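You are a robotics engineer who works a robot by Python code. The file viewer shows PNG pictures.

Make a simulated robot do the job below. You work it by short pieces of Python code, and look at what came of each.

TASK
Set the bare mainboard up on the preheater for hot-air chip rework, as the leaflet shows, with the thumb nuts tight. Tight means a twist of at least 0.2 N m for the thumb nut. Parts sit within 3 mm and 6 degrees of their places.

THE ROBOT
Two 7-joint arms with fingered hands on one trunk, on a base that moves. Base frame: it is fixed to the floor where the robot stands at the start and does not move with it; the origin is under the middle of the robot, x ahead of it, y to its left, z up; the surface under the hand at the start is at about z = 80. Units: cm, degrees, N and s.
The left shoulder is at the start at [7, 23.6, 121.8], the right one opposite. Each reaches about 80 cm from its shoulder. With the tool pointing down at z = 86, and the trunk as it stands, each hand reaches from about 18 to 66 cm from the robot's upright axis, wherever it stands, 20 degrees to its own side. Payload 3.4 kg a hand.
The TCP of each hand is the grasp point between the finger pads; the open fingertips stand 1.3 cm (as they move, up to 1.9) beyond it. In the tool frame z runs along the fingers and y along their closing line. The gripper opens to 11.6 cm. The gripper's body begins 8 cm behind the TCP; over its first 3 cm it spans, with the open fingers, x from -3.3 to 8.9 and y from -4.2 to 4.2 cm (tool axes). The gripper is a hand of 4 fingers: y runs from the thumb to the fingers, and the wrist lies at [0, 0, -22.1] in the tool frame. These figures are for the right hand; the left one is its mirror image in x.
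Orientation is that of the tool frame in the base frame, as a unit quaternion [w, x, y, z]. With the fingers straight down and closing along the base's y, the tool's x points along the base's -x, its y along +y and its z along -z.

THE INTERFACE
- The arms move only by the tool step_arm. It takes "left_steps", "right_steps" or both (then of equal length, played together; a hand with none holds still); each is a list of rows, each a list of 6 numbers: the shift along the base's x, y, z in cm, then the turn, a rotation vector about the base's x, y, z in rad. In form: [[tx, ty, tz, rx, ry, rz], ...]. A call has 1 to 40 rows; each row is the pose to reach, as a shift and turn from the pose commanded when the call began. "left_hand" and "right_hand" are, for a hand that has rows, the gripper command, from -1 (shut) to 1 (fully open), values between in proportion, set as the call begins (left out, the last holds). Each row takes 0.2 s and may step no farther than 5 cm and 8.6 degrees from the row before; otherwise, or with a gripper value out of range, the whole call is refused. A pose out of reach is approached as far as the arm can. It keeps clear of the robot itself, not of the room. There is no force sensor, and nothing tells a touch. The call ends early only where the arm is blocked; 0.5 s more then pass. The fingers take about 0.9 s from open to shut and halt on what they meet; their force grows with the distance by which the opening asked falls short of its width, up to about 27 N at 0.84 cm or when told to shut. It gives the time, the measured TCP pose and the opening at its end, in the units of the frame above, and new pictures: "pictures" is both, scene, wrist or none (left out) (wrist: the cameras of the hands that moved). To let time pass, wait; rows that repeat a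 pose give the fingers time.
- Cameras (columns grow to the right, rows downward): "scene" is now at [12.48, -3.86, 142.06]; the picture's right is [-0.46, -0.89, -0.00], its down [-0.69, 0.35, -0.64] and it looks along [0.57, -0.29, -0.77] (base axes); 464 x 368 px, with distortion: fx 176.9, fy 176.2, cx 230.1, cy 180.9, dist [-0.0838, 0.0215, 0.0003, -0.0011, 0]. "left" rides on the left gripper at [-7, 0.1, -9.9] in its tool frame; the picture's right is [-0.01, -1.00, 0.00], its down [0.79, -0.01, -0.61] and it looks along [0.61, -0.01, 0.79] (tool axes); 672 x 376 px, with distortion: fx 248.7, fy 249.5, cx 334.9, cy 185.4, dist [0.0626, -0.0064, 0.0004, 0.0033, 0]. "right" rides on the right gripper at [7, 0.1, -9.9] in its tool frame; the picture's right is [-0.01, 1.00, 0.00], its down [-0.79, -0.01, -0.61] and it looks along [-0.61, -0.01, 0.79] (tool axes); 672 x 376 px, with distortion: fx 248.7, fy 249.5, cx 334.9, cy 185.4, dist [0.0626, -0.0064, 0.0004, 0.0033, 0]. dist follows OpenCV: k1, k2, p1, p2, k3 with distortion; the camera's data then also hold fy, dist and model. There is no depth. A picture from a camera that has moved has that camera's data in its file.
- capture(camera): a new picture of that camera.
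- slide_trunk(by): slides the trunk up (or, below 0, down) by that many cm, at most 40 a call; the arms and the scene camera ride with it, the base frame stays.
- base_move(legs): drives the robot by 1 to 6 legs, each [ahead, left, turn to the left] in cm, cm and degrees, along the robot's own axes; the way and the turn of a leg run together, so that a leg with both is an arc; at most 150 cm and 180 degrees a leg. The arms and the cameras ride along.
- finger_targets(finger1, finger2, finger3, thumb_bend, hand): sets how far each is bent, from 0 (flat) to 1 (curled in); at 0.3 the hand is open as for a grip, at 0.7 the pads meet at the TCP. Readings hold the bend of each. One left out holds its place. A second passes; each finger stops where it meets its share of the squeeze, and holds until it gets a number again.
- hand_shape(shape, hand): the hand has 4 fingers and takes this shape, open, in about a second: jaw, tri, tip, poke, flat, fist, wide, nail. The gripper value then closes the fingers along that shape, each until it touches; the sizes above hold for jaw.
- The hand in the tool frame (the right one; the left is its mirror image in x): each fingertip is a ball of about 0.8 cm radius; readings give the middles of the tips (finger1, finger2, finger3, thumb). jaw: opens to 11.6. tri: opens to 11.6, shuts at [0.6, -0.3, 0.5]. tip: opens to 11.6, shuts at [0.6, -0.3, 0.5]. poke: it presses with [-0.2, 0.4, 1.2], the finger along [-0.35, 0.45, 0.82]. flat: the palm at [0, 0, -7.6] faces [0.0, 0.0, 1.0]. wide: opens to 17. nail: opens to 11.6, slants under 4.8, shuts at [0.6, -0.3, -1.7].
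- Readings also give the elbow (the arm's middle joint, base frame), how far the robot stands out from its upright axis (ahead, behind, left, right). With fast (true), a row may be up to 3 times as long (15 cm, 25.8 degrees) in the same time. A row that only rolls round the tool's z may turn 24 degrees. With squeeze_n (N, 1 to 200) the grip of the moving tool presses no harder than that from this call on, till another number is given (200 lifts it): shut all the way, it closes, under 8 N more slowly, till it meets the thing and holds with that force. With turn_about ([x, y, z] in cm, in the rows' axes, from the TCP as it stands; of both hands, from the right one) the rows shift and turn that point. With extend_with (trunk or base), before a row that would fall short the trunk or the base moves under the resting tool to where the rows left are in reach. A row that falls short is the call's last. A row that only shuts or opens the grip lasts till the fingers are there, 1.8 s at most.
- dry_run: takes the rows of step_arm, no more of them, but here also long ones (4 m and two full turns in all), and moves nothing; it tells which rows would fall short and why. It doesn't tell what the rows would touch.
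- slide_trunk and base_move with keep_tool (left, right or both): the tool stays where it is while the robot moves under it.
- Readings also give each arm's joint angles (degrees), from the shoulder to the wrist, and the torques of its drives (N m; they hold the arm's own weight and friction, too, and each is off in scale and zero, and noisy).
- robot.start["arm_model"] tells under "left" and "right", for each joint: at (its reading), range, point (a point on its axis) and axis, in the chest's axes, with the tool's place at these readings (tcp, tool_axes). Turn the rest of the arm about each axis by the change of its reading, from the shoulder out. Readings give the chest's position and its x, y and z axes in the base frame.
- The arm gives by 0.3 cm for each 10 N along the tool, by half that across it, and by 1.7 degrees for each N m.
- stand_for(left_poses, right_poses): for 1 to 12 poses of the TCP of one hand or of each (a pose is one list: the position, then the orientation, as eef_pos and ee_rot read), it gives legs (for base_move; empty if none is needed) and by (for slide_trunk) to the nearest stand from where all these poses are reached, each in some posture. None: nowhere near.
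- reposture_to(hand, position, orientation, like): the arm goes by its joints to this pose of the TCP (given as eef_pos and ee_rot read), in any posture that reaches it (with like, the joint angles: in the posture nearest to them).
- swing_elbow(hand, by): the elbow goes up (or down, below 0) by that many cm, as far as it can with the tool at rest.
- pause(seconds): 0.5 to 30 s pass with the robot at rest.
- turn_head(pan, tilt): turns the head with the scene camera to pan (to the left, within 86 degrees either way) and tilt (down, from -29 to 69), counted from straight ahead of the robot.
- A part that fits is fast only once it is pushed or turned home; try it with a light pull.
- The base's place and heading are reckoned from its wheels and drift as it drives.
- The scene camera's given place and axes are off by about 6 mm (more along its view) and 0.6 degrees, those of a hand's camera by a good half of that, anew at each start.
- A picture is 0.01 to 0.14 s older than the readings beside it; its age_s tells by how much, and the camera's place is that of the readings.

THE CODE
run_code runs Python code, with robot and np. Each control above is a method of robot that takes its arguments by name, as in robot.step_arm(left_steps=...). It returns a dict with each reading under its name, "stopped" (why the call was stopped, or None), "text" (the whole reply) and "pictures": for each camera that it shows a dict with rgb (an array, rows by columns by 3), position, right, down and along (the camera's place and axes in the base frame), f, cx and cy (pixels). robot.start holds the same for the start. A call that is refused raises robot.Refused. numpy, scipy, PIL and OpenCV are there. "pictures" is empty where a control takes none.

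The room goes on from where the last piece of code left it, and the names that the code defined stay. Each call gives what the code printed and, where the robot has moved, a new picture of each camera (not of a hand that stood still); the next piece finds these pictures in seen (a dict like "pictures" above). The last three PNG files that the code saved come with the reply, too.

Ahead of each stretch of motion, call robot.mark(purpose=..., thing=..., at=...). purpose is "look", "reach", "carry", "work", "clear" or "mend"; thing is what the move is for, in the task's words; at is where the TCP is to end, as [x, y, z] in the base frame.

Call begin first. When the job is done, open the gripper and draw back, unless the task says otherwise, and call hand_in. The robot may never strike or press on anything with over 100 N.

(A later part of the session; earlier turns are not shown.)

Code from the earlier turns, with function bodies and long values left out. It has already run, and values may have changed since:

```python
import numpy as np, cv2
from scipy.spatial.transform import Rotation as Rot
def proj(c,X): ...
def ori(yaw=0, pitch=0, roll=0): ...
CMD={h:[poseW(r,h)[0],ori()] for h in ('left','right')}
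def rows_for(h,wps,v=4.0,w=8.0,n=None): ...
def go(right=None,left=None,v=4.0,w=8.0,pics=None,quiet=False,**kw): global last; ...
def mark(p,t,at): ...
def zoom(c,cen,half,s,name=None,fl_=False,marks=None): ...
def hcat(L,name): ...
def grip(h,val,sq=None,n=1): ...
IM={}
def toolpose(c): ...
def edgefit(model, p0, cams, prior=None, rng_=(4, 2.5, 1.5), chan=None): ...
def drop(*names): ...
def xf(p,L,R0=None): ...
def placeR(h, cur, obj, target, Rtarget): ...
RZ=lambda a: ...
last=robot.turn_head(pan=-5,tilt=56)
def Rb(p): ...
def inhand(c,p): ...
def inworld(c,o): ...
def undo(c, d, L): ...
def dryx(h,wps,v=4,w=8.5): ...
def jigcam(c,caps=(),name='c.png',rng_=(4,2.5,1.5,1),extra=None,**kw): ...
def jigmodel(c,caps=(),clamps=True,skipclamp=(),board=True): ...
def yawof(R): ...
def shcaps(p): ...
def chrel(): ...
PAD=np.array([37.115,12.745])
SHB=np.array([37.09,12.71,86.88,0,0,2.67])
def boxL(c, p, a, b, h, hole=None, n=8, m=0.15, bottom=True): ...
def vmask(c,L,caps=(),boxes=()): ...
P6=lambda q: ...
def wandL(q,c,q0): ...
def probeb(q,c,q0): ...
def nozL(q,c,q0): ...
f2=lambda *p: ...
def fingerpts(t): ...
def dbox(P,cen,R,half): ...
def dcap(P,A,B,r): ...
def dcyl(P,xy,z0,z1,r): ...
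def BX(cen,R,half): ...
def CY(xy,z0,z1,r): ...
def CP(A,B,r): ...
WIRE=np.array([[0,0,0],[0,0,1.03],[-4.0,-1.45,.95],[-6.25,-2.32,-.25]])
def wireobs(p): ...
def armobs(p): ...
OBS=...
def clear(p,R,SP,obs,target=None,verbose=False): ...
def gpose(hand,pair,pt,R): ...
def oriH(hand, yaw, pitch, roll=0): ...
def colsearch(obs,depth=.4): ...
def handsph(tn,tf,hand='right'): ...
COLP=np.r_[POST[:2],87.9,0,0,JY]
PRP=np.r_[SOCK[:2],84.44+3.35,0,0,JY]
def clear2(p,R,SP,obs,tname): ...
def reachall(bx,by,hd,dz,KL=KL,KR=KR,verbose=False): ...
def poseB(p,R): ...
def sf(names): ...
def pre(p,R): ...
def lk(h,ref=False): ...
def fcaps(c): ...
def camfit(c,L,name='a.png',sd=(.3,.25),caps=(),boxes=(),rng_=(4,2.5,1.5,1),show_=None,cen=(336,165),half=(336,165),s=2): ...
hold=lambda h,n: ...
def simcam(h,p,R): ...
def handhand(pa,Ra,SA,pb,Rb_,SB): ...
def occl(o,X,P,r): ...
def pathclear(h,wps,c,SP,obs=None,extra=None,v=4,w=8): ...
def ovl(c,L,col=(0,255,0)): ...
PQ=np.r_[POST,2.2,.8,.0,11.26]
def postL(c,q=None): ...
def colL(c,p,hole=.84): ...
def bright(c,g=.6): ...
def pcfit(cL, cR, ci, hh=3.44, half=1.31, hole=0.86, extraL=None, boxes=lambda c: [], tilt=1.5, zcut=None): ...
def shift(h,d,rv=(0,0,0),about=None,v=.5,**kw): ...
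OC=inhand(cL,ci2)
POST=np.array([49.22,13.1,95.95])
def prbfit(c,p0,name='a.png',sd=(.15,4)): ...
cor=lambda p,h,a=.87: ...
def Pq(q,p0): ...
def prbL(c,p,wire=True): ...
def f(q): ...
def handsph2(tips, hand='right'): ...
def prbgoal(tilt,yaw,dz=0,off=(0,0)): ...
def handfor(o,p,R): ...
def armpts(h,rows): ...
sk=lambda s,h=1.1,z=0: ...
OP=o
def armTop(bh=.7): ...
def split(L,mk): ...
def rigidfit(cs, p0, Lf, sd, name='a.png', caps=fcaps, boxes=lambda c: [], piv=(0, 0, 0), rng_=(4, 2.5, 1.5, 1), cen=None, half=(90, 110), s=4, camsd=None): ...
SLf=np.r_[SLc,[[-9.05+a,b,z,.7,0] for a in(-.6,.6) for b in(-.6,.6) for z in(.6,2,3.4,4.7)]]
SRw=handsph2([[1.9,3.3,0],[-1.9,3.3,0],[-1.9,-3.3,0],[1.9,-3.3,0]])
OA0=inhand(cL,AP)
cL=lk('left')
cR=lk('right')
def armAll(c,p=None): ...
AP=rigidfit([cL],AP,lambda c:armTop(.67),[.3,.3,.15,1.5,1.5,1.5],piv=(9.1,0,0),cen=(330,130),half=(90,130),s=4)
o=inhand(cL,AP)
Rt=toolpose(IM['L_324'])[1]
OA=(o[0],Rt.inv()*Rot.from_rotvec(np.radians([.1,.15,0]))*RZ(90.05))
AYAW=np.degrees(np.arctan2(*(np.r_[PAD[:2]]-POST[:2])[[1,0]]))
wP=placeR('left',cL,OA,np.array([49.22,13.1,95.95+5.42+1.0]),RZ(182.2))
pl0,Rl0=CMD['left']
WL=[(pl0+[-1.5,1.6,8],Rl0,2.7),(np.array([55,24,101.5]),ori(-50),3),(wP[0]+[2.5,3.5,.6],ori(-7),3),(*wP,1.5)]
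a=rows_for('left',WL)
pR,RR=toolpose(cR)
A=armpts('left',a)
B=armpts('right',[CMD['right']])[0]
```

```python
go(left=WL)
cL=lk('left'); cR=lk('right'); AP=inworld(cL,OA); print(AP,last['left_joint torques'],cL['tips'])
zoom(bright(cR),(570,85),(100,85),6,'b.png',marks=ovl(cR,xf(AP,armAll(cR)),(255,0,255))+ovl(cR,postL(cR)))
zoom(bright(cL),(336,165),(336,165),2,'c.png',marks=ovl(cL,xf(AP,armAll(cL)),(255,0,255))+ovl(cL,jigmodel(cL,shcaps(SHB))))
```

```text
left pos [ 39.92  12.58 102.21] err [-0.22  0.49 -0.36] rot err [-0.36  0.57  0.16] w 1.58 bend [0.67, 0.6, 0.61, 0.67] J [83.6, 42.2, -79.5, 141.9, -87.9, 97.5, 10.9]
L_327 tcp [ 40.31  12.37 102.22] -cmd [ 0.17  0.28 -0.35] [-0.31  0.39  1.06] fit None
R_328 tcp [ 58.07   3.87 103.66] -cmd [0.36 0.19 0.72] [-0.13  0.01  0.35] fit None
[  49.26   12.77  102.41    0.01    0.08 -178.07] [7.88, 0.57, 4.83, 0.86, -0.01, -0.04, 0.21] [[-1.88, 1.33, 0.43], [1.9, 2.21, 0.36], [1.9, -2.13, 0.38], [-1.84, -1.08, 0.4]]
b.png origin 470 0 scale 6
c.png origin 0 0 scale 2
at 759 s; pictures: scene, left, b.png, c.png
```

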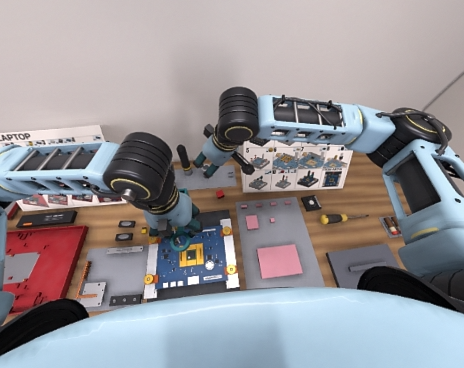

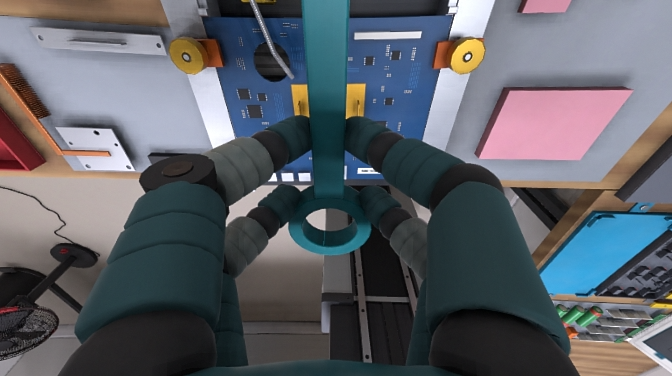

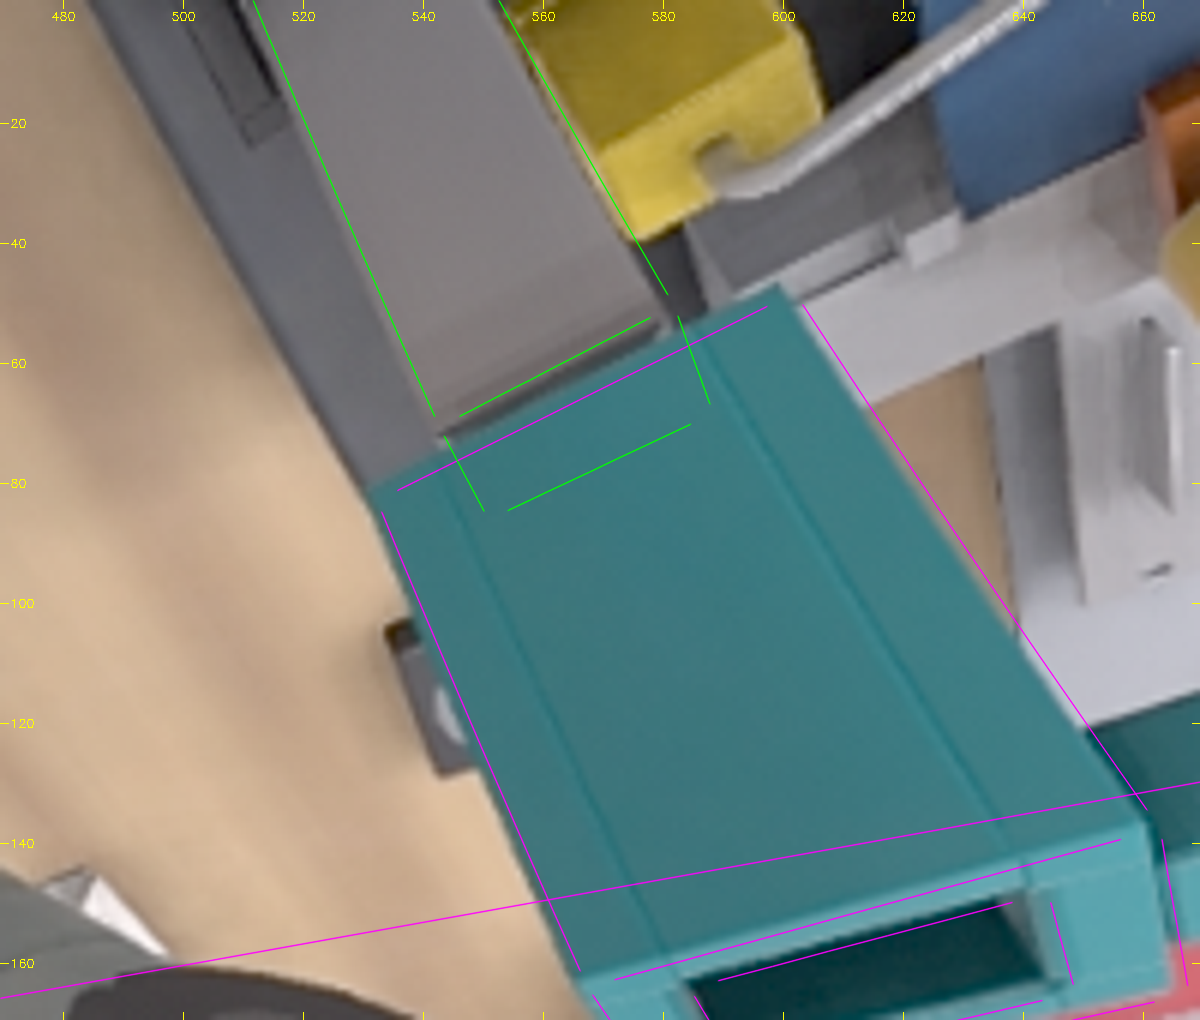

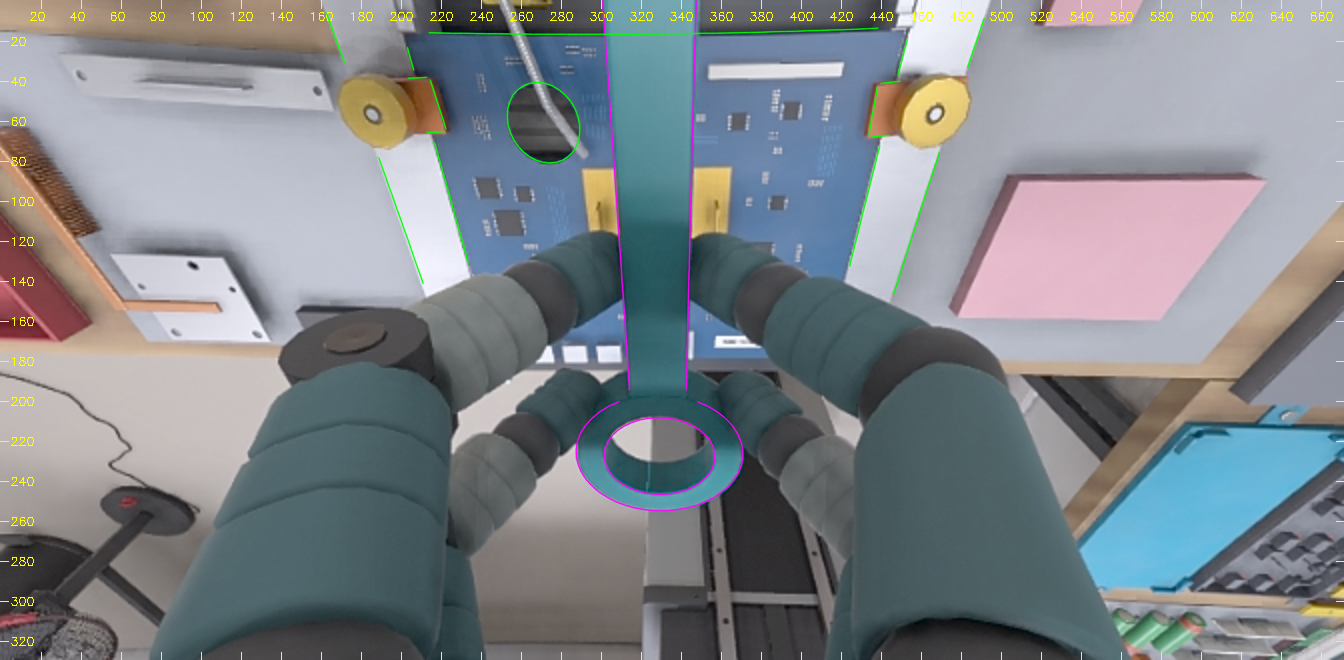

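```python
def postfoot(c,extra=()):
    L=[l for l in xf(P6(PQ),boxL(c,P6(PQ),.8,.8,11.3,None,n=30,m=.2))]
    return split(L,vmask(c,L,fcaps(c)+list(extra)))
for n in('L_304','L_306','L_308','L_310'):
    c=dict(IM[n]); c['position']=np.array(c['position']); ci=inworld(c,OC); cc=[(ci[:3]-[0,0,.5],ci[:3]-[0,0,3],1.9)]
    d=jigcam(c,shcaps(SHB)+cc+[(np.r_[POST[:2],84.4],POST,1.2)],name='a.png' if n=='L_304' else None)
    L=postfoot(c,cc)
    if L: q=edgefit(lambda q,c_:[l+[q[0],q[1],0] for l in L],[0,0],[c],prior=[.3,.3],rng_=(3,2,1.5,1)); print(n,'post',PQ[:2]+q)
    print('   collar',inworld(c,OC)[:3])
```

```text
edgefit [-0.02  0.04 -0.05  0.11 -0.02  0.17] rms 0.19
a.png origin 0 0 scale 2
edgefit [0.06 0.02] rms 0.06
L_304 post [49.28 13.12]
   collar [ 49.5   12.84 100.39]
edgefit [ 0.06  0.   -0.08  0.11 -0.06  0.21] rms 0.23
edgefit [0.08 0.01] rms 0.12
L_306 post [49.3  13.11]
   collar [49.26 13.1  99.57]
edgefit [ 0.03  0.   -0.11  0.08 -0.08  0.14] rms 0.24
edgefit [ 0.08 -0.15] rms 0.19
L_308 post [49.3  12.95]
   collar [49.27 12.95 98.55]
Traceback (most recent call last):
  File "code395", line 6, in <module>
    d=jigcam(c,shcaps(SHB)+cc+[(np.r_[POST[:2],84.4],POST,1.2)],name='a.png' if n=='L_304' else None)
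  File "code225", line 58, in jigcam
    d=edgefit(m,np.zeros(6),[c],prior=[.25]*3+[.25]*3,rng_=rng_)
  File "code36", line 55, in edgefit
    s=least_squares(fun,p,x_scale=1.0,diff_step=None); p=s.x
  File "code36", line 52, in fun
    e=np.concatenate([((proj(c,L)-u)*n).sum(1)*w for c,tt in zip(cams,T) for L,(u,n,w) in zip(model(q,c),tt)])
ValueError: need at least one array to concatenate
at 759 s; pictures: a.png
```

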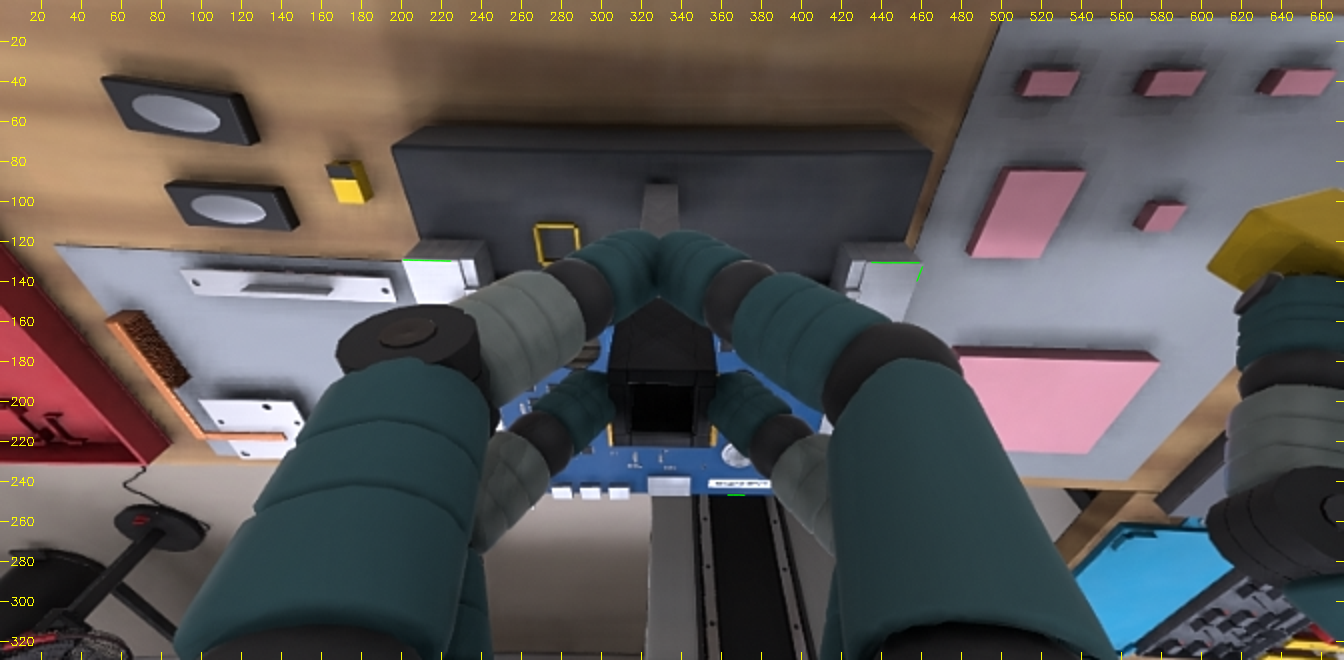

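```python
cs=[]
for n in('R_316','R_317','R_319','R_322'):
    c=dict(IM[n]); c['position']=np.array(c['position'])
    pp=inworld(c,OP) if n<'R_319' else PRP
    cc=[(pp[:3],pp[:3]-[0,0,3],1.3)]+[(pp[:3]+Rb(pp).apply(WIRE[i]),pp[:3]+Rb(pp).apply(WIRE[i+1]),.5) for i in range(3)]
    try: d=jigcam(c,shcaps(SHB)+cc+[(np.r_[POST[:2],84.4],POST,1.2),(np.r_[POST[:2],84.4],np.r_[POST[:2],87],1.9)],name='a.png' if n=='R_322' else None)
    except Exception as e: print(n,e); continue
    L=xf(P6(PQ),boxL(c,P6(PQ),.8,.8,7.3,None,n=20,m=.25,bottom=False))+xf(COLP,boxL(c,COLP,1.31,1.31,3.44,None)[4:])
    L=split(L,vmask(c,L,fcaps(c)+cc)); c['L']=L; cs.append(c)
    q=edgefit(lambda q,c_:[l+[q[0],q[1],0] for l in L],[0,0],[c],prior=[.3,.3],rng_=(3,2,1.5,1)); print(n,'post',PQ[:2]+q)
hcat([zoom(bright(c),proj(c,[49.2,13.1,90])[0],(80,90),4,None,marks=ovl(c,c['L'])) for c in cs[::3]],'b.png')
```

```text
edgefit [ 0.09  0.08 -0.02 -0.15  0.02  0.08] rms 0.26
edgefit [0.09 0.17] rms 0.26
R_316 post [49.31 13.27]
edgefit [ 0.15  0.12 -0.01 -0.17  0.04  0.22] rms 0.3
edgefit [0.05 0.21] rms 0.24
R_317 post [49.27 13.31]
edgefit [ 0.02  0.17 -0.09 -0.1   0.08  0.04] rms 0.28
edgefit [0.03 0.21] rms 0.25
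R_319 post [49.25 13.31]
edgefit [ 0.11  0.01 -0.08 -0.07 -0.02  0.21] rms 0.23
a.png origin 0 0 scale 2
edgefit [0.09 0.11] rms 0.2
R_322 post [49.31 13.21]
at 759 s; pictures: a.png, b.png
```

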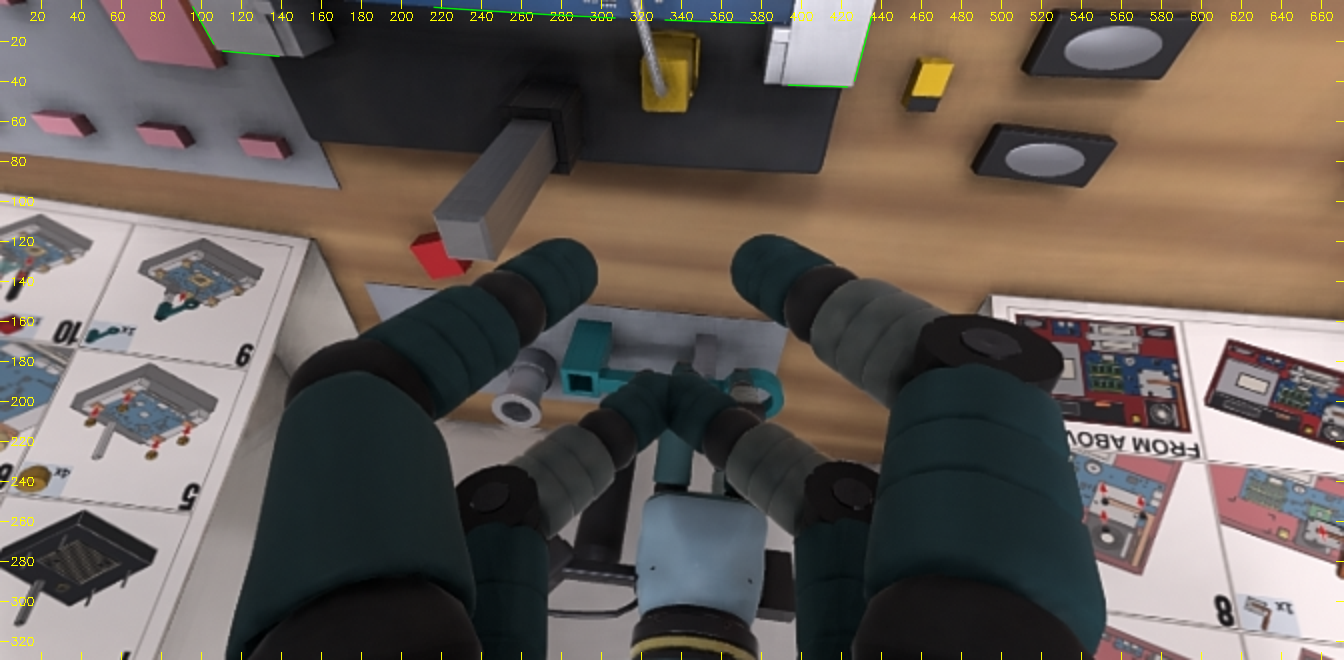

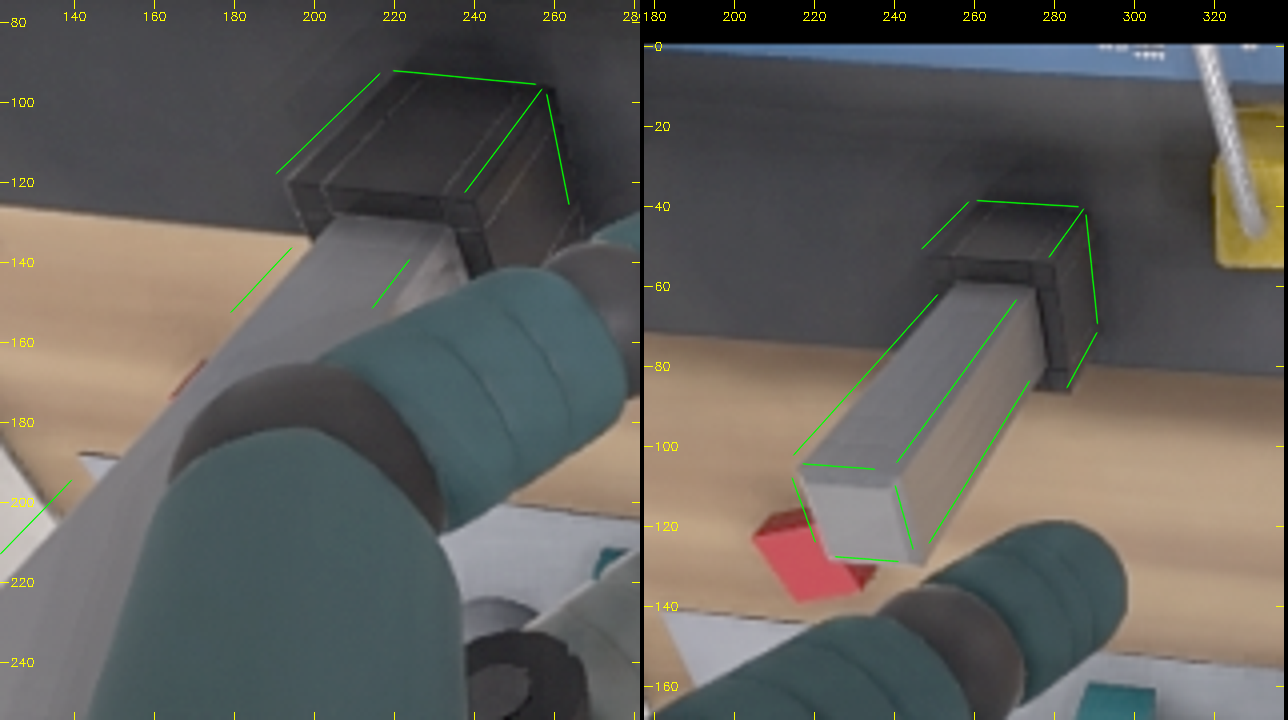

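```python
PQ[:3]=[49.30,13.21,95.75]; POST[:2]=PQ[:2]; COLP[:2]=PQ[:2]; PRP[:2]=[46.78,18.72]
OBS['post']=BX([49.3,13.21,90.2],RZ(2.2),[.8,.8,5.75]); OBS['collar']=BX(COLP[:3]+[0,0,-1.72],Rb(COLP),[1.31,1.31,1.72])
wcaps=lambda: [(PRP[:3]+RZ(2.2).apply(WIRE[i]),PRP[:3]+RZ(2.2).apply(WIRE[i+1]),.6) for i in range(3)]
def armcaps(p): R=Rb(p); return [(p[:3]+R.apply([0,0,-.6]),p[:3]+R.apply([10,0,-.6]),1.0),(p[:3]+R.apply([12.2,0,-.6]),p[:3]+R.apply([12.2,0,-.7]),2.4),(p[:3],p[:3]+R.apply([0,0,-5]),1.9)]
def slfit(cL,cR,o,tsd=(.6,.6,1)):
    p=inworld(cL,o); jigcam(cL,shcaps(SHB)+wcaps()+armcaps(p),name=None); p=inworld(cL,o)
    LP=xf(P6(PQ),boxL(cR,P6(PQ),.8,.8,7.6,None,n=30,m=.25,bottom=False))
    cb=(p[:3]+Rb(p).apply([0,0,-2.71]),Rb(p),[1.4,1.4,2.78]); LP=[l[~((l[:,2]>p[2]-5.6)&(l[:,2]<p[2]+.1))] for l in LP]; LP=[l for l in LP if len(l)>2]
    LP=split(LP,vmask(cR,LP,fcaps(cR),[cb]))
    LS=boxL(cR,p,1.31,1.31,5.42,None,n=14); LS=split(LS,vmask(cR,xf(p,LS),fcaps(cR)+fcaps(cL)))
    LT=armTop(.67); LT=split(LT,vmask(cL,xf(p,LT),fcaps(cL)))
    piv=np.array([9.05,0,0])
    def P(q): R=Rot.from_rotvec(np.radians(q[3:6]))*Rb(p); return np.r_[q[:3]-R.apply(piv),np.degrees(R.as_rotvec())]
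    def m(q,c): return xf(P(q),LT) if c is cL else undo(c,np.r_[q[6:9],0,0,0],LP+xf(P(q),LS))
    q=edgefit(m,np.r_[p[:3]+Rb(p).apply(piv),0,0,0,0,0,0],[cL,cR],prior=np.r_[.1,.1,.1,tsd,.25,.25,.25],rng_=(5,3,2,1.5,1))
    zoom(bright(cR),(570,85),(100,85),6,'b.png',marks=ovl(cR,m(q,cR)))
    p=P(q); bot=p[:3]+Rb(p).apply([0,0,-5.42]); print('mouth - post',bot-PQ[:3],'top - post',p[:3]-PQ[:3],'axis',np.degrees(Rb(p).apply([0,0,1])[:2]),'yaw',np.degrees(np.arctan2(*Rb(p).apply([-1,0,0])[[1,0]])))
    return p
AP=slfit(cL,cR,OA)
```

```text
edgefit [ 0.04  0.08 -0.01 -0.13 -0.08  0.2 ] rms 0.27
edgefit [ 40.3   12.48 102.37  -0.36   0.36  -0.31   0.01   0.16  -0.11] rms 0.3
b.png origin 470 0 scale 6
mouth - post [ 0.02 -0.49  1.15] top - post [ 0.05 -0.45  6.57] axis [0.28 0.44] yaw 1.8277072542867288
at 759 s; pictures: b.png
```

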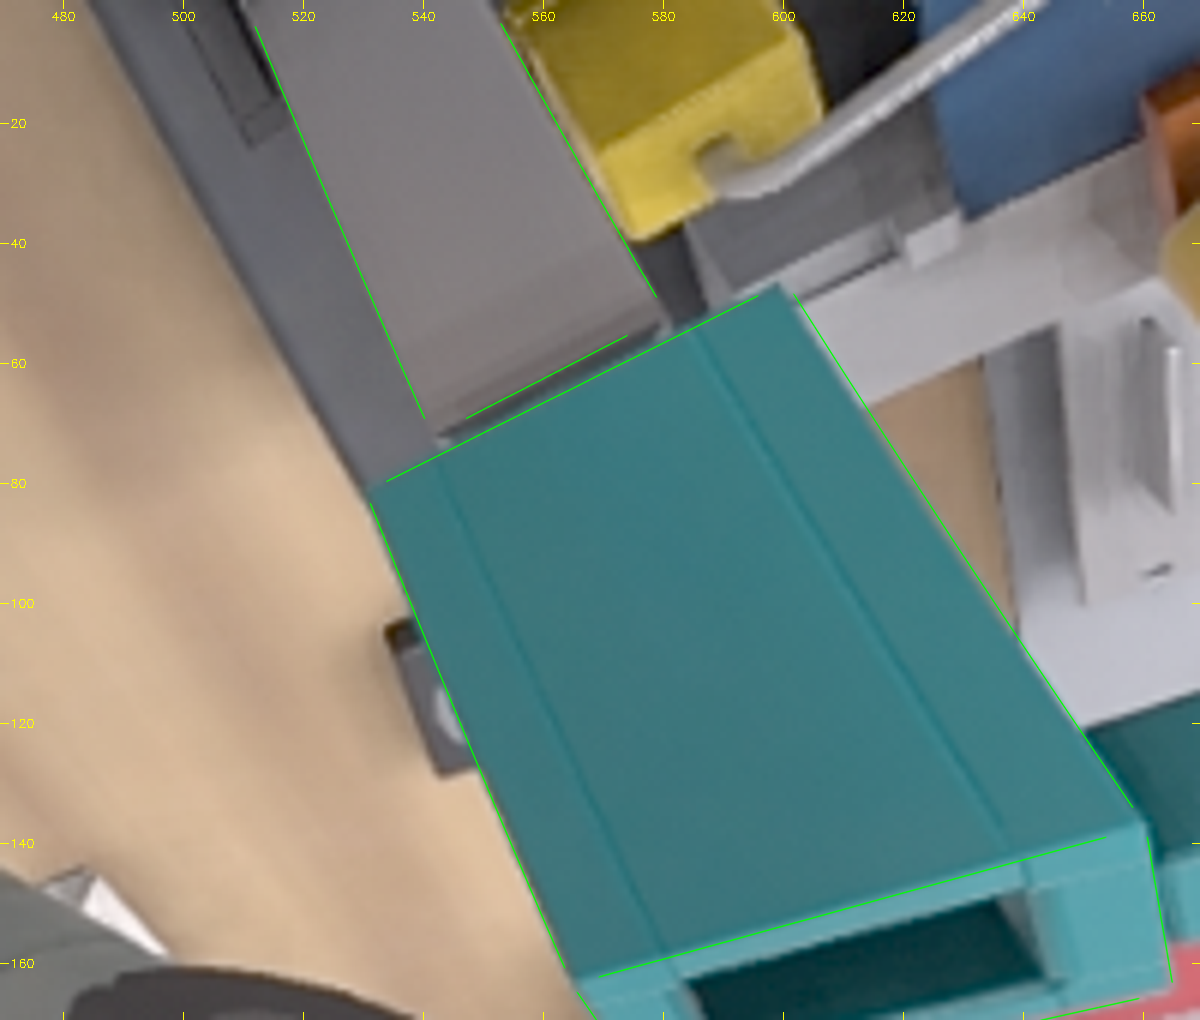

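```python
OA=inhand(cL,AP); MOUTH=OA[0]+OA[1].apply([0,0,-5.42])
shift('left',[-.02,.47,-.7],[.35,-.25,.35],MOUTH)
cL=lk('left'); cR=lk('right'); AP=slfit(cL,cR,OA); print(last['left_joint torques'])
```

```text
left pos [ 40.02  12.91 101.49] err [-0.08  0.44 -0.34] rot err [-0.43  0.27 -0.08] w 1.58 bend [0.67, 0.6, 0.61, 0.67] J [83.0, 42.9, -80.6, 142.4, -89.7, 97.3, 10.5]
L_329 tcp [ 40.42  12.68 101.55] -cmd [ 0.32  0.2  -0.29] [-0.32  0.26  0.7 ] fit None
R_330 tcp [ 58.08   3.85 103.66] -cmd [0.37 0.17 0.72] [-0.12  0.02  0.34] fit None
edgefit [ 0.05  0.13 -0.01 -0.11 -0.03  0.16] rms 0.26
edgefit [ 40.39  12.85 101.73   0.11  -0.41   0.27   0.01   0.23  -0.03] rms 0.27
b.png origin 470 0 scale 6
mouth - post [ 0.17 -0.04  0.63] top - post [ 0.13 -0.04  6.05] axis [-0.46 -0.03] yaw 2.0399134287342946
[7.81, 0.55, 4.18, 1.36, -0.15, -0.02, 0.22]
at 761 s; pictures: scene, left, b.png
```

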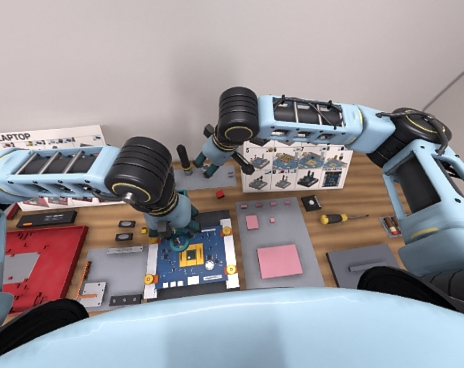

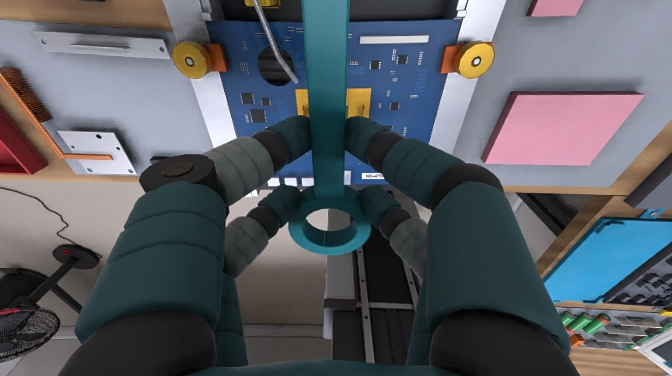

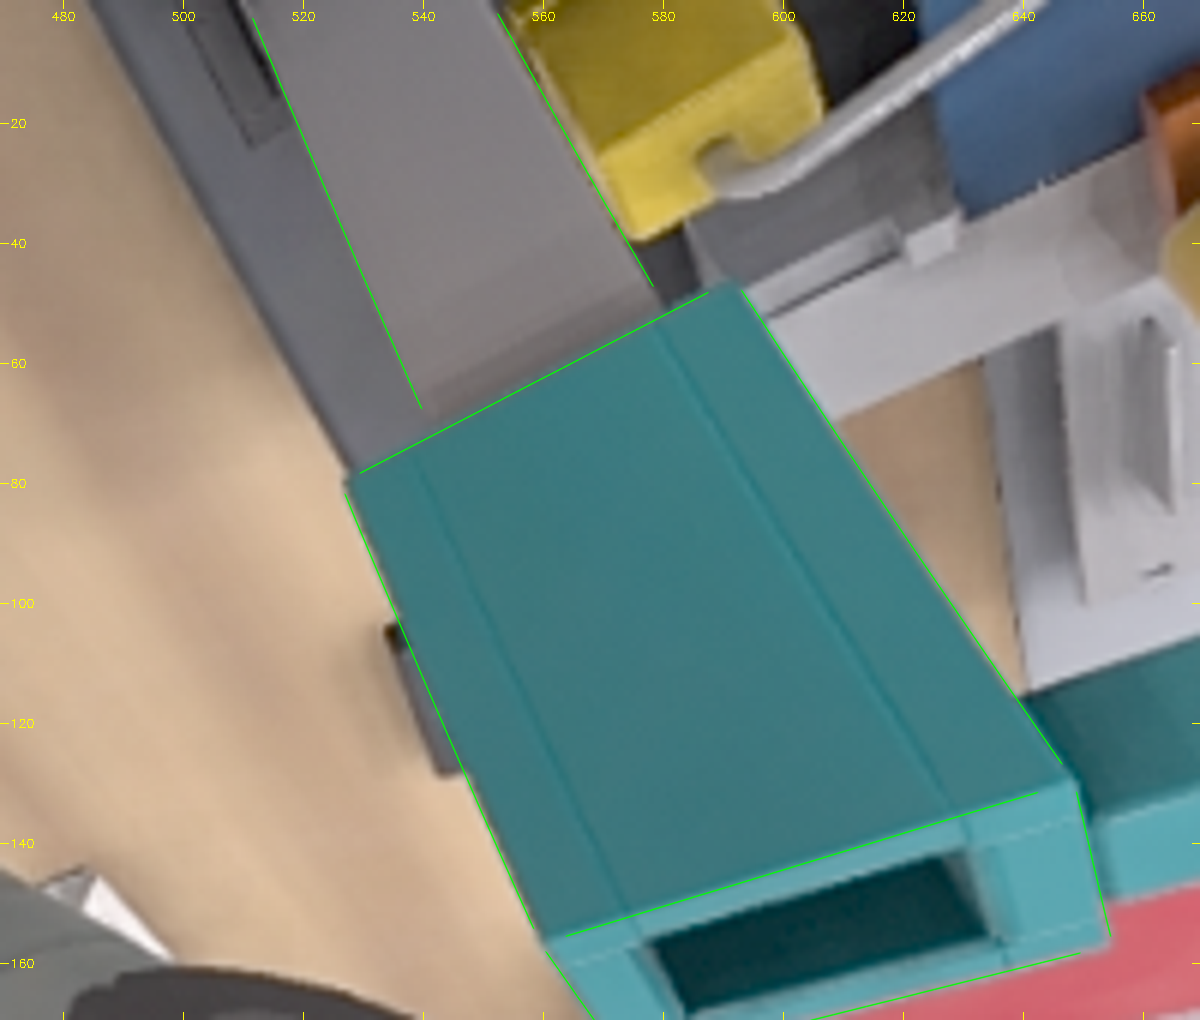

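```python
OA=inhand(cL,AP); MOUTH=OA[0]+OA[1].apply([0,0,-5.42])
shift('left',[-.17,.04,-.35],[0,.25,.1],MOUTH)
cL=lk('left'); cR=lk('right'); AP=slfit(cL,cR,OA); print(last['left_joint torques'],inhand(cL,AP)[0]-OA[0])
```

```text
left pos [ 39.82  13.   101.12] err [-0.13  0.5  -0.4 ] rot err [-0.45  0.25  0.29] w 1.58 bend [0.67, 0.6, 0.61, 0.67] J [82.6, 43.2, -80.9, 142.8, -90.1, 97.1, 11.2]
L_331 tcp [ 40.19  12.85 101.21] -cmd [ 0.24  0.35 -0.31] [-0.37  0.19  1.08] fit None
R_332 tcp [ 58.08   3.86 103.66] -cmd [0.37 0.18 0.72] [-0.12  0.02  0.34] fit None
edgefit [ 0.09  0.05  0.06 -0.13 -0.08  0.26] rms 0.27
edgefit [ 40.2   12.93 101.46   0.03  -0.06  -0.03   0.01   0.24  -0.02] rms 0.26
b.png origin 470 0 scale 6
mouth - post [-0.03  0.13  0.35] top - post [-0.06  0.13  5.77] axis [-0.37 -0.  ] yaw 2.592256988809332
[7.88, 0.74, 4.18, 1.18, -0.14, -0.01, 0.28] [ 0.01 -0.   -0.01]
at 761 s; pictures: scene, b.png
```

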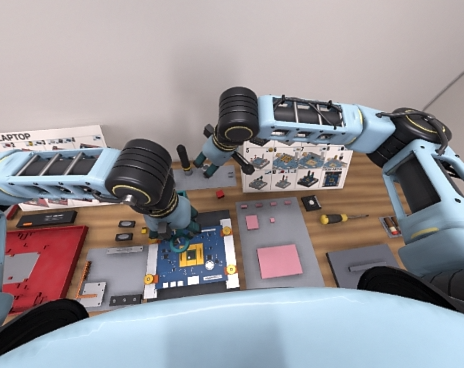

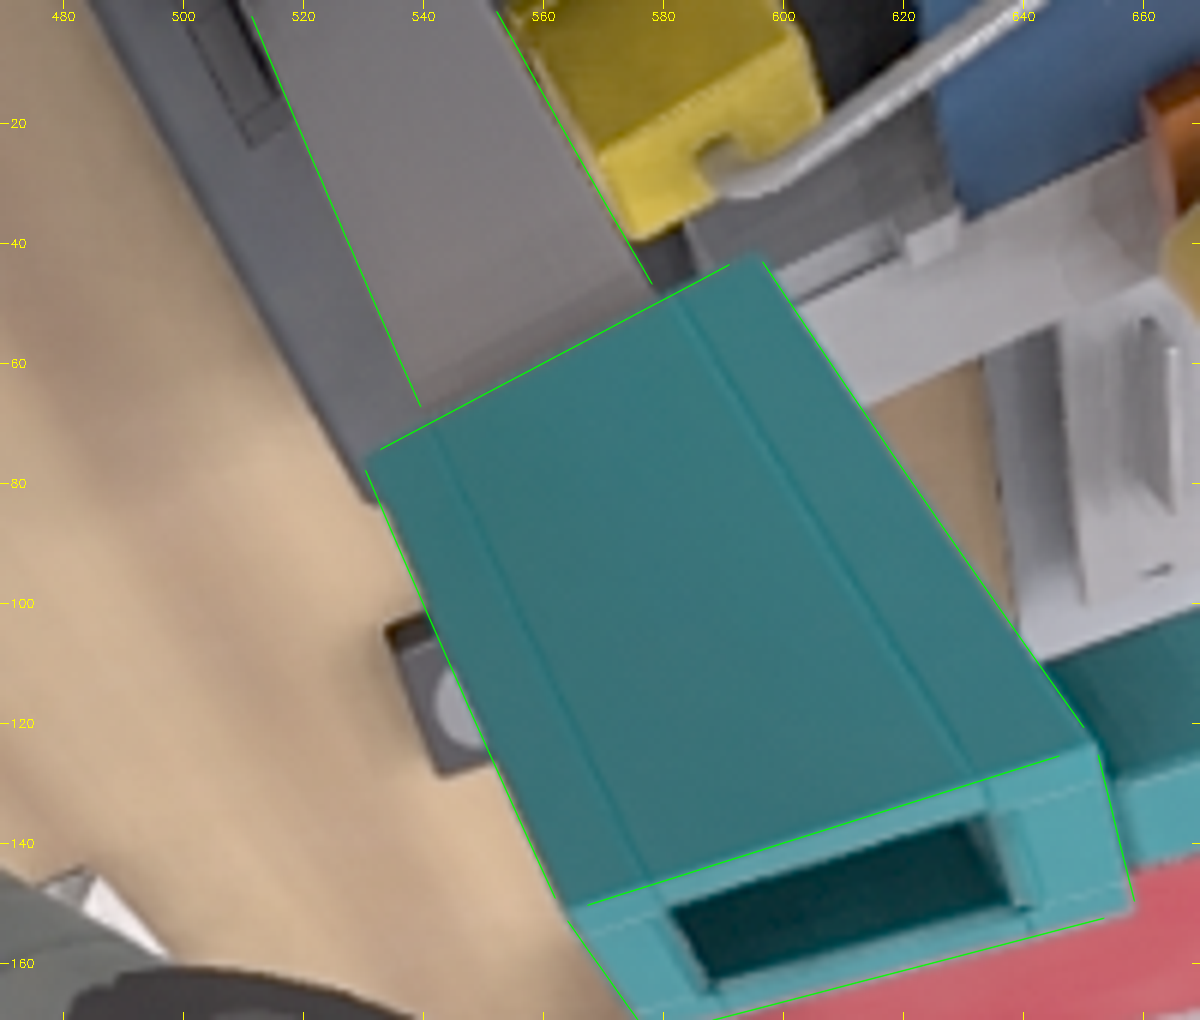

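```python
OA=inhand(cL,AP); p,R=CMD['left']
go(left=[(p+[.02,-.11,-.15],R),(p+[.02,-.11,-.9],R,.25)])
cL=lk('left'); cR=lk('right'); AP=slfit(cL,cR,OA); o=inhand(cL,AP); print(last['left_joint torques'],o[0]-OA[0],np.degrees((o[1]*OA[1].inv()).as_rotvec()),cL['tips'])
```

```text
left pos [ 39.88  12.9  100.31] err [-0.09  0.51 -0.31] rot err [-0.45  0.25  0.17] w 1.48 bend [0.69, 0.62, 0.62, 0.67] J [81.6, 43.1, -82.3, 142.7, -92.3, 96.4, 11.0]
L_333 tcp [ 40.3   12.72 100.38] -cmd [ 0.33  0.33 -0.25] [-0.31  0.23  1.06] fit None
R_334 tcp [ 58.08   3.85 103.66] -cmd [0.37 0.17 0.72] [-0.12  0.02  0.34] fit None
edgefit [ 0.04  0.1  -0.03 -0.11 -0.11  0.2 ] rms 0.27
edgefit [ 40.2   12.79 100.54   0.73  -0.34  -0.28   0.01   0.23  -0.06] rms 0.3
b.png origin 470 0 scale 6
mouth - post [ 0.01  0.01 -0.52] top - post [-0.06 -0.07  4.9 ] axis [-0.7 -0.8] yaw 2.2334804870715317
[7.66, 0.44, 4.09, 1.46, 0.01, -0.03, 0.23] [ 0.06 -0.1  -0.06] [-0.72 -0.37  0.28] [[-1.86, 1.15, 0.42], [1.84, 1.97, 0.4], [1.87, -1.97, 0.39], [-1.88, -0.98, 0.4]]
at 762 s; pictures: scene, left, b.png
```

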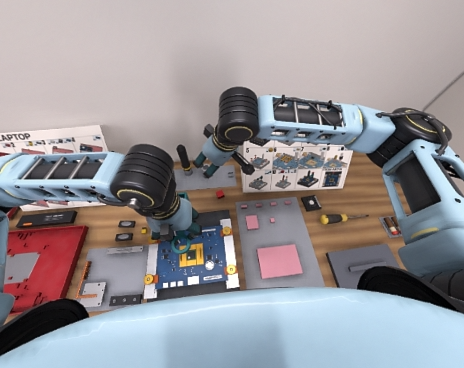

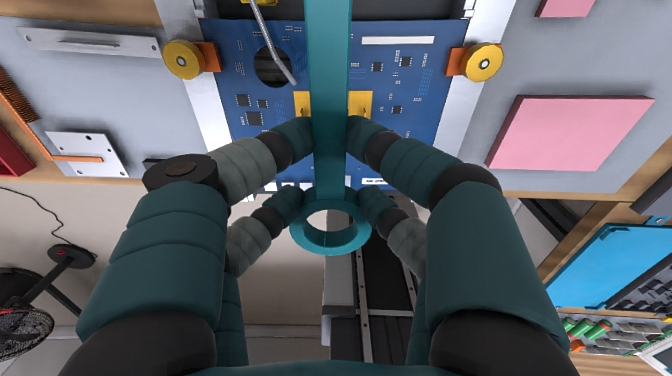

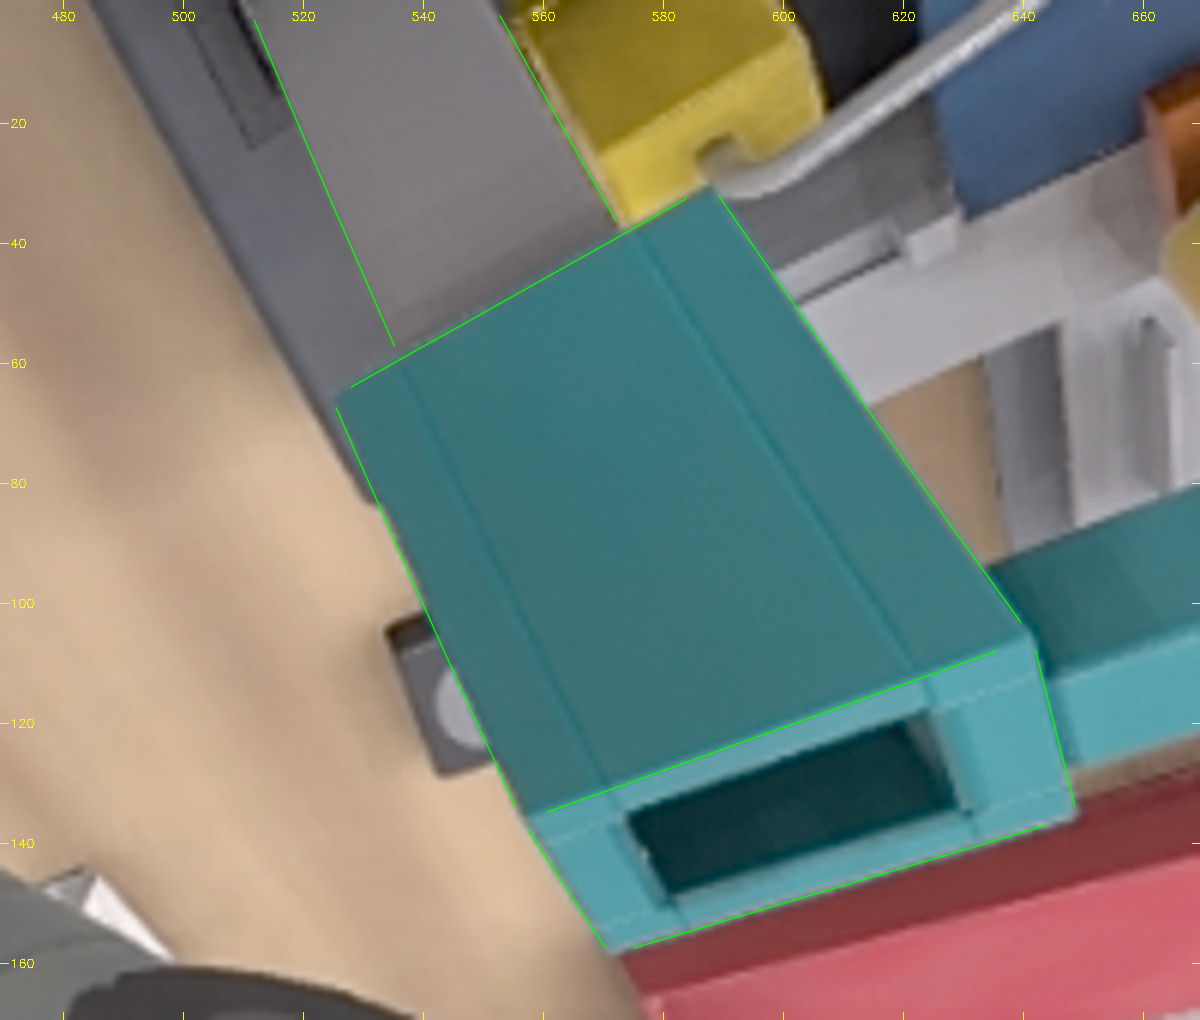

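```python
OA=o
mark('carry','teal arm',[40.2,12.8,93.3])
shift('left',[.03,.04,-2.5],[-.3,.3,0],OA[0],v=.5)
cL=lk('left'); cR=lk('right'); AP=slfit(cL,cR,OA); o=inhand(cL,AP); print(last['left_joint torques'],o[0]-OA[0],np.degrees((o[1]*OA[1].inv()).as_rotvec()),cL['tips'])
```

```text
left pos [39.89 12.71 98.61] err [-0.11  0.28  0.44] rot err [-0.05  0.07  0.05] w 1.65 bend [0.68, 0.62, 0.63, 0.67] J [79.6, 43.3, -84.7, 142.3, -96.1, 95.2, 10.1]
L_335 tcp [40.27 12.72 98.67] -cmd [0.27 0.29 0.5 ] [-0.   -0.1   0.83] fit None
R_336 tcp [ 57.96   3.87 103.52] -cmd [0.24 0.19 0.58] [-0.19  0.11  0.47] fit None
edgefit [ 0.05  0.1   0.05 -0.14 -0.05  0.29] rms 0.29
edgefit [40.1  12.84 99.16  0.17 -1.15  0.08  0.11  0.24  0.01] rms 0.33
b.png origin 470 0 scale 6
mouth - post [ 0.02  0.06 -1.71] top - post [-0.16 -0.03  3.71] axis [-1.83 -0.95] yaw 2.172501618461943
[2.17, -0.56, -1.81, 1.17, 0.45, -0.7, 0.3] [ 0.07  0.07 -0.43] [-0.13 -1.16 -0.09] [[-1.89, 1.14, 0.3], [1.84, 1.97, 0.4], [1.93, -1.9, 0.34], [-1.78, -0.97, 0.39]]
at 764 s; pictures: scene, left, b.png
```

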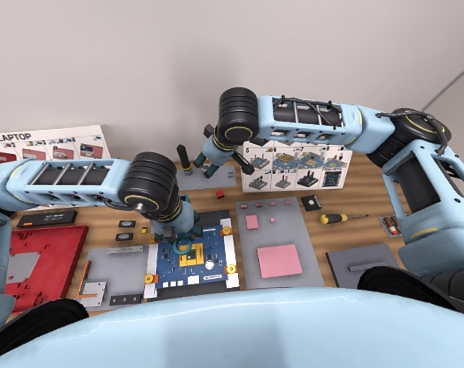

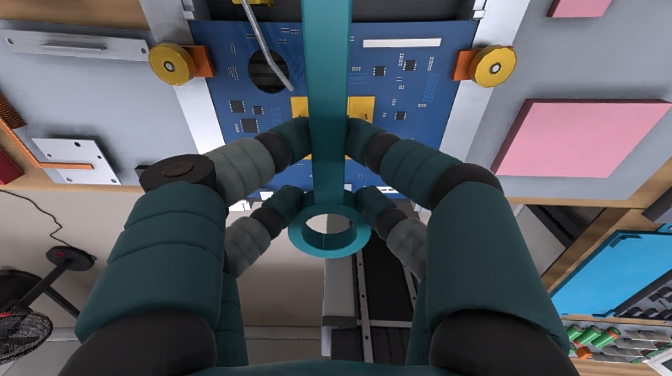

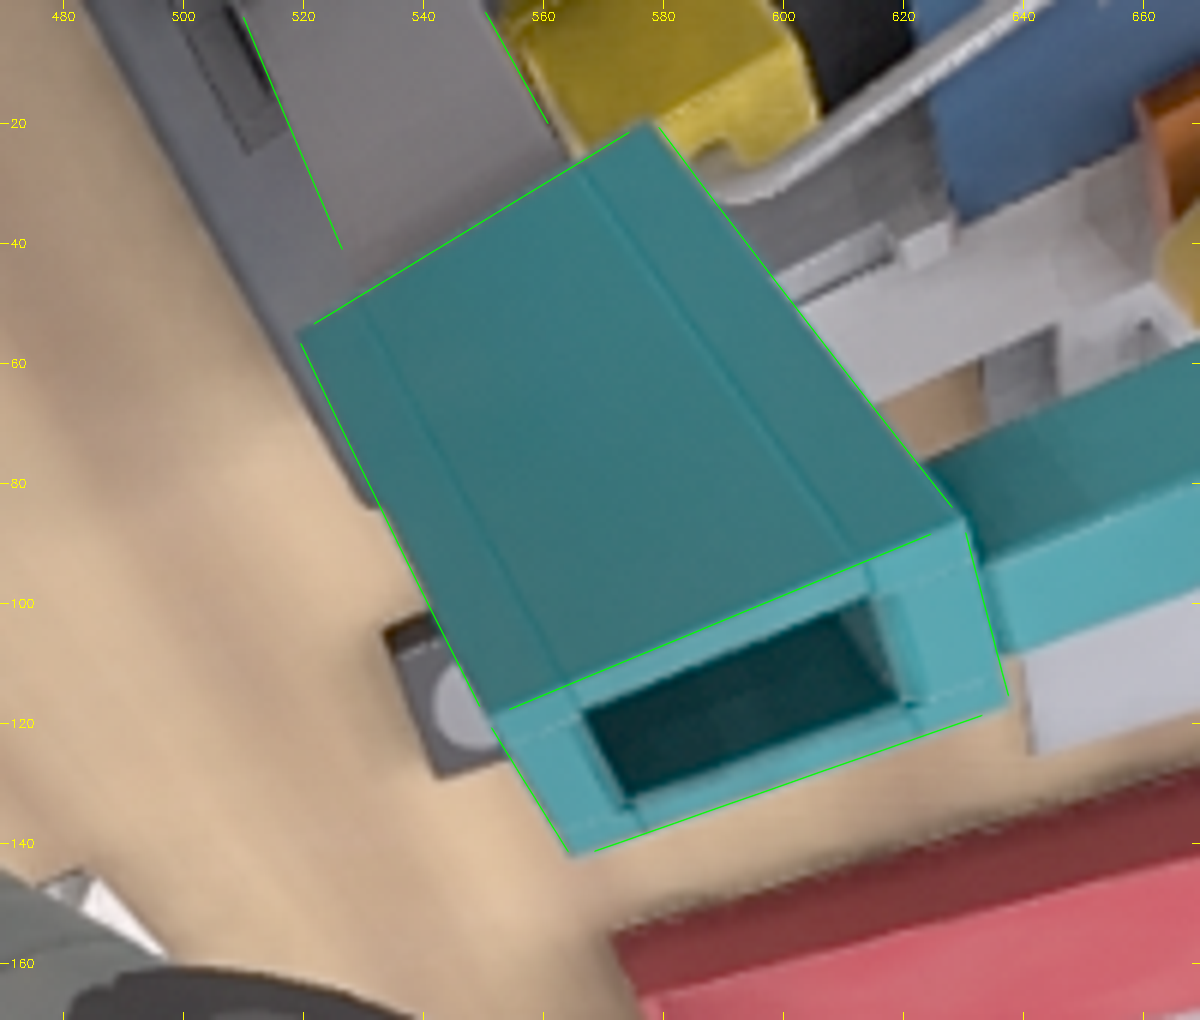

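```python
mark('mend','teal arm',[40.2,12.8,99])
ENG=o[0]+o[1].apply([0,0,-4.6])
shift('left',[0,0,.72],[0,.7,0],ENG,v=.4)
cL=lk('left'); cR=lk('right'); AP=slfit(cL,cR,o,tsd=(1,1,1)); o2=inhand(cL,AP); print(last['left_joint torques'],o2[0]-OA[0],np.degrees((o2[1]*OA[1].inv()).as_rotvec()),cL['tips'],o2[0]+o2[1].apply([9.05,0,0]))
```

```text
left pos [39.84 12.8  98.76] err [-0.21  0.37 -0.24] rot err [ 0.04 -0.39 -0.06] w 1.65 bend [0.68, 0.62, 0.63, 0.67] J [79.8, 43.2, -84.4, 142.1, -95.3, 95.4, 9.9]
L_337 tcp [40.26 12.64 98.81] -cmd [ 0.21  0.22 -0.19] [ 0.09 -0.45  0.89] fit None
R_338 tcp [ 58.     3.87 103.54] -cmd [0.29 0.19 0.6 ] [-0.2   0.13  0.47] fit None
edgefit [ 0.09  0.15 -0.   -0.12 -0.04  0.11] rms 0.27
edgefit [40.13 12.84 99.23 -0.17 -0.38 -0.02  0.12  0.22  0.08] rms 0.25
b.png origin 470 0 scale 6
mouth - post [ 0.04  0.03 -1.63] top - post [-0.13 -0.05  3.78] axis [-1.86 -0.88] yaw 2.034923153048709
[6.67, 0.61, 3.01, 1.61, 0.1, -0.12, 0.25] [ 0.08  0.08 -0.46] [ 0.05 -1.53 -0.08] [[-1.89, 1.14, 0.3], [1.84, 1.97, 0.4], [1.93, -1.9, 0.34], [-1.78, -0.97, 0.39]] [ 0.23  0.09 -0.42]
at 765 s; pictures: scene, b.png
```

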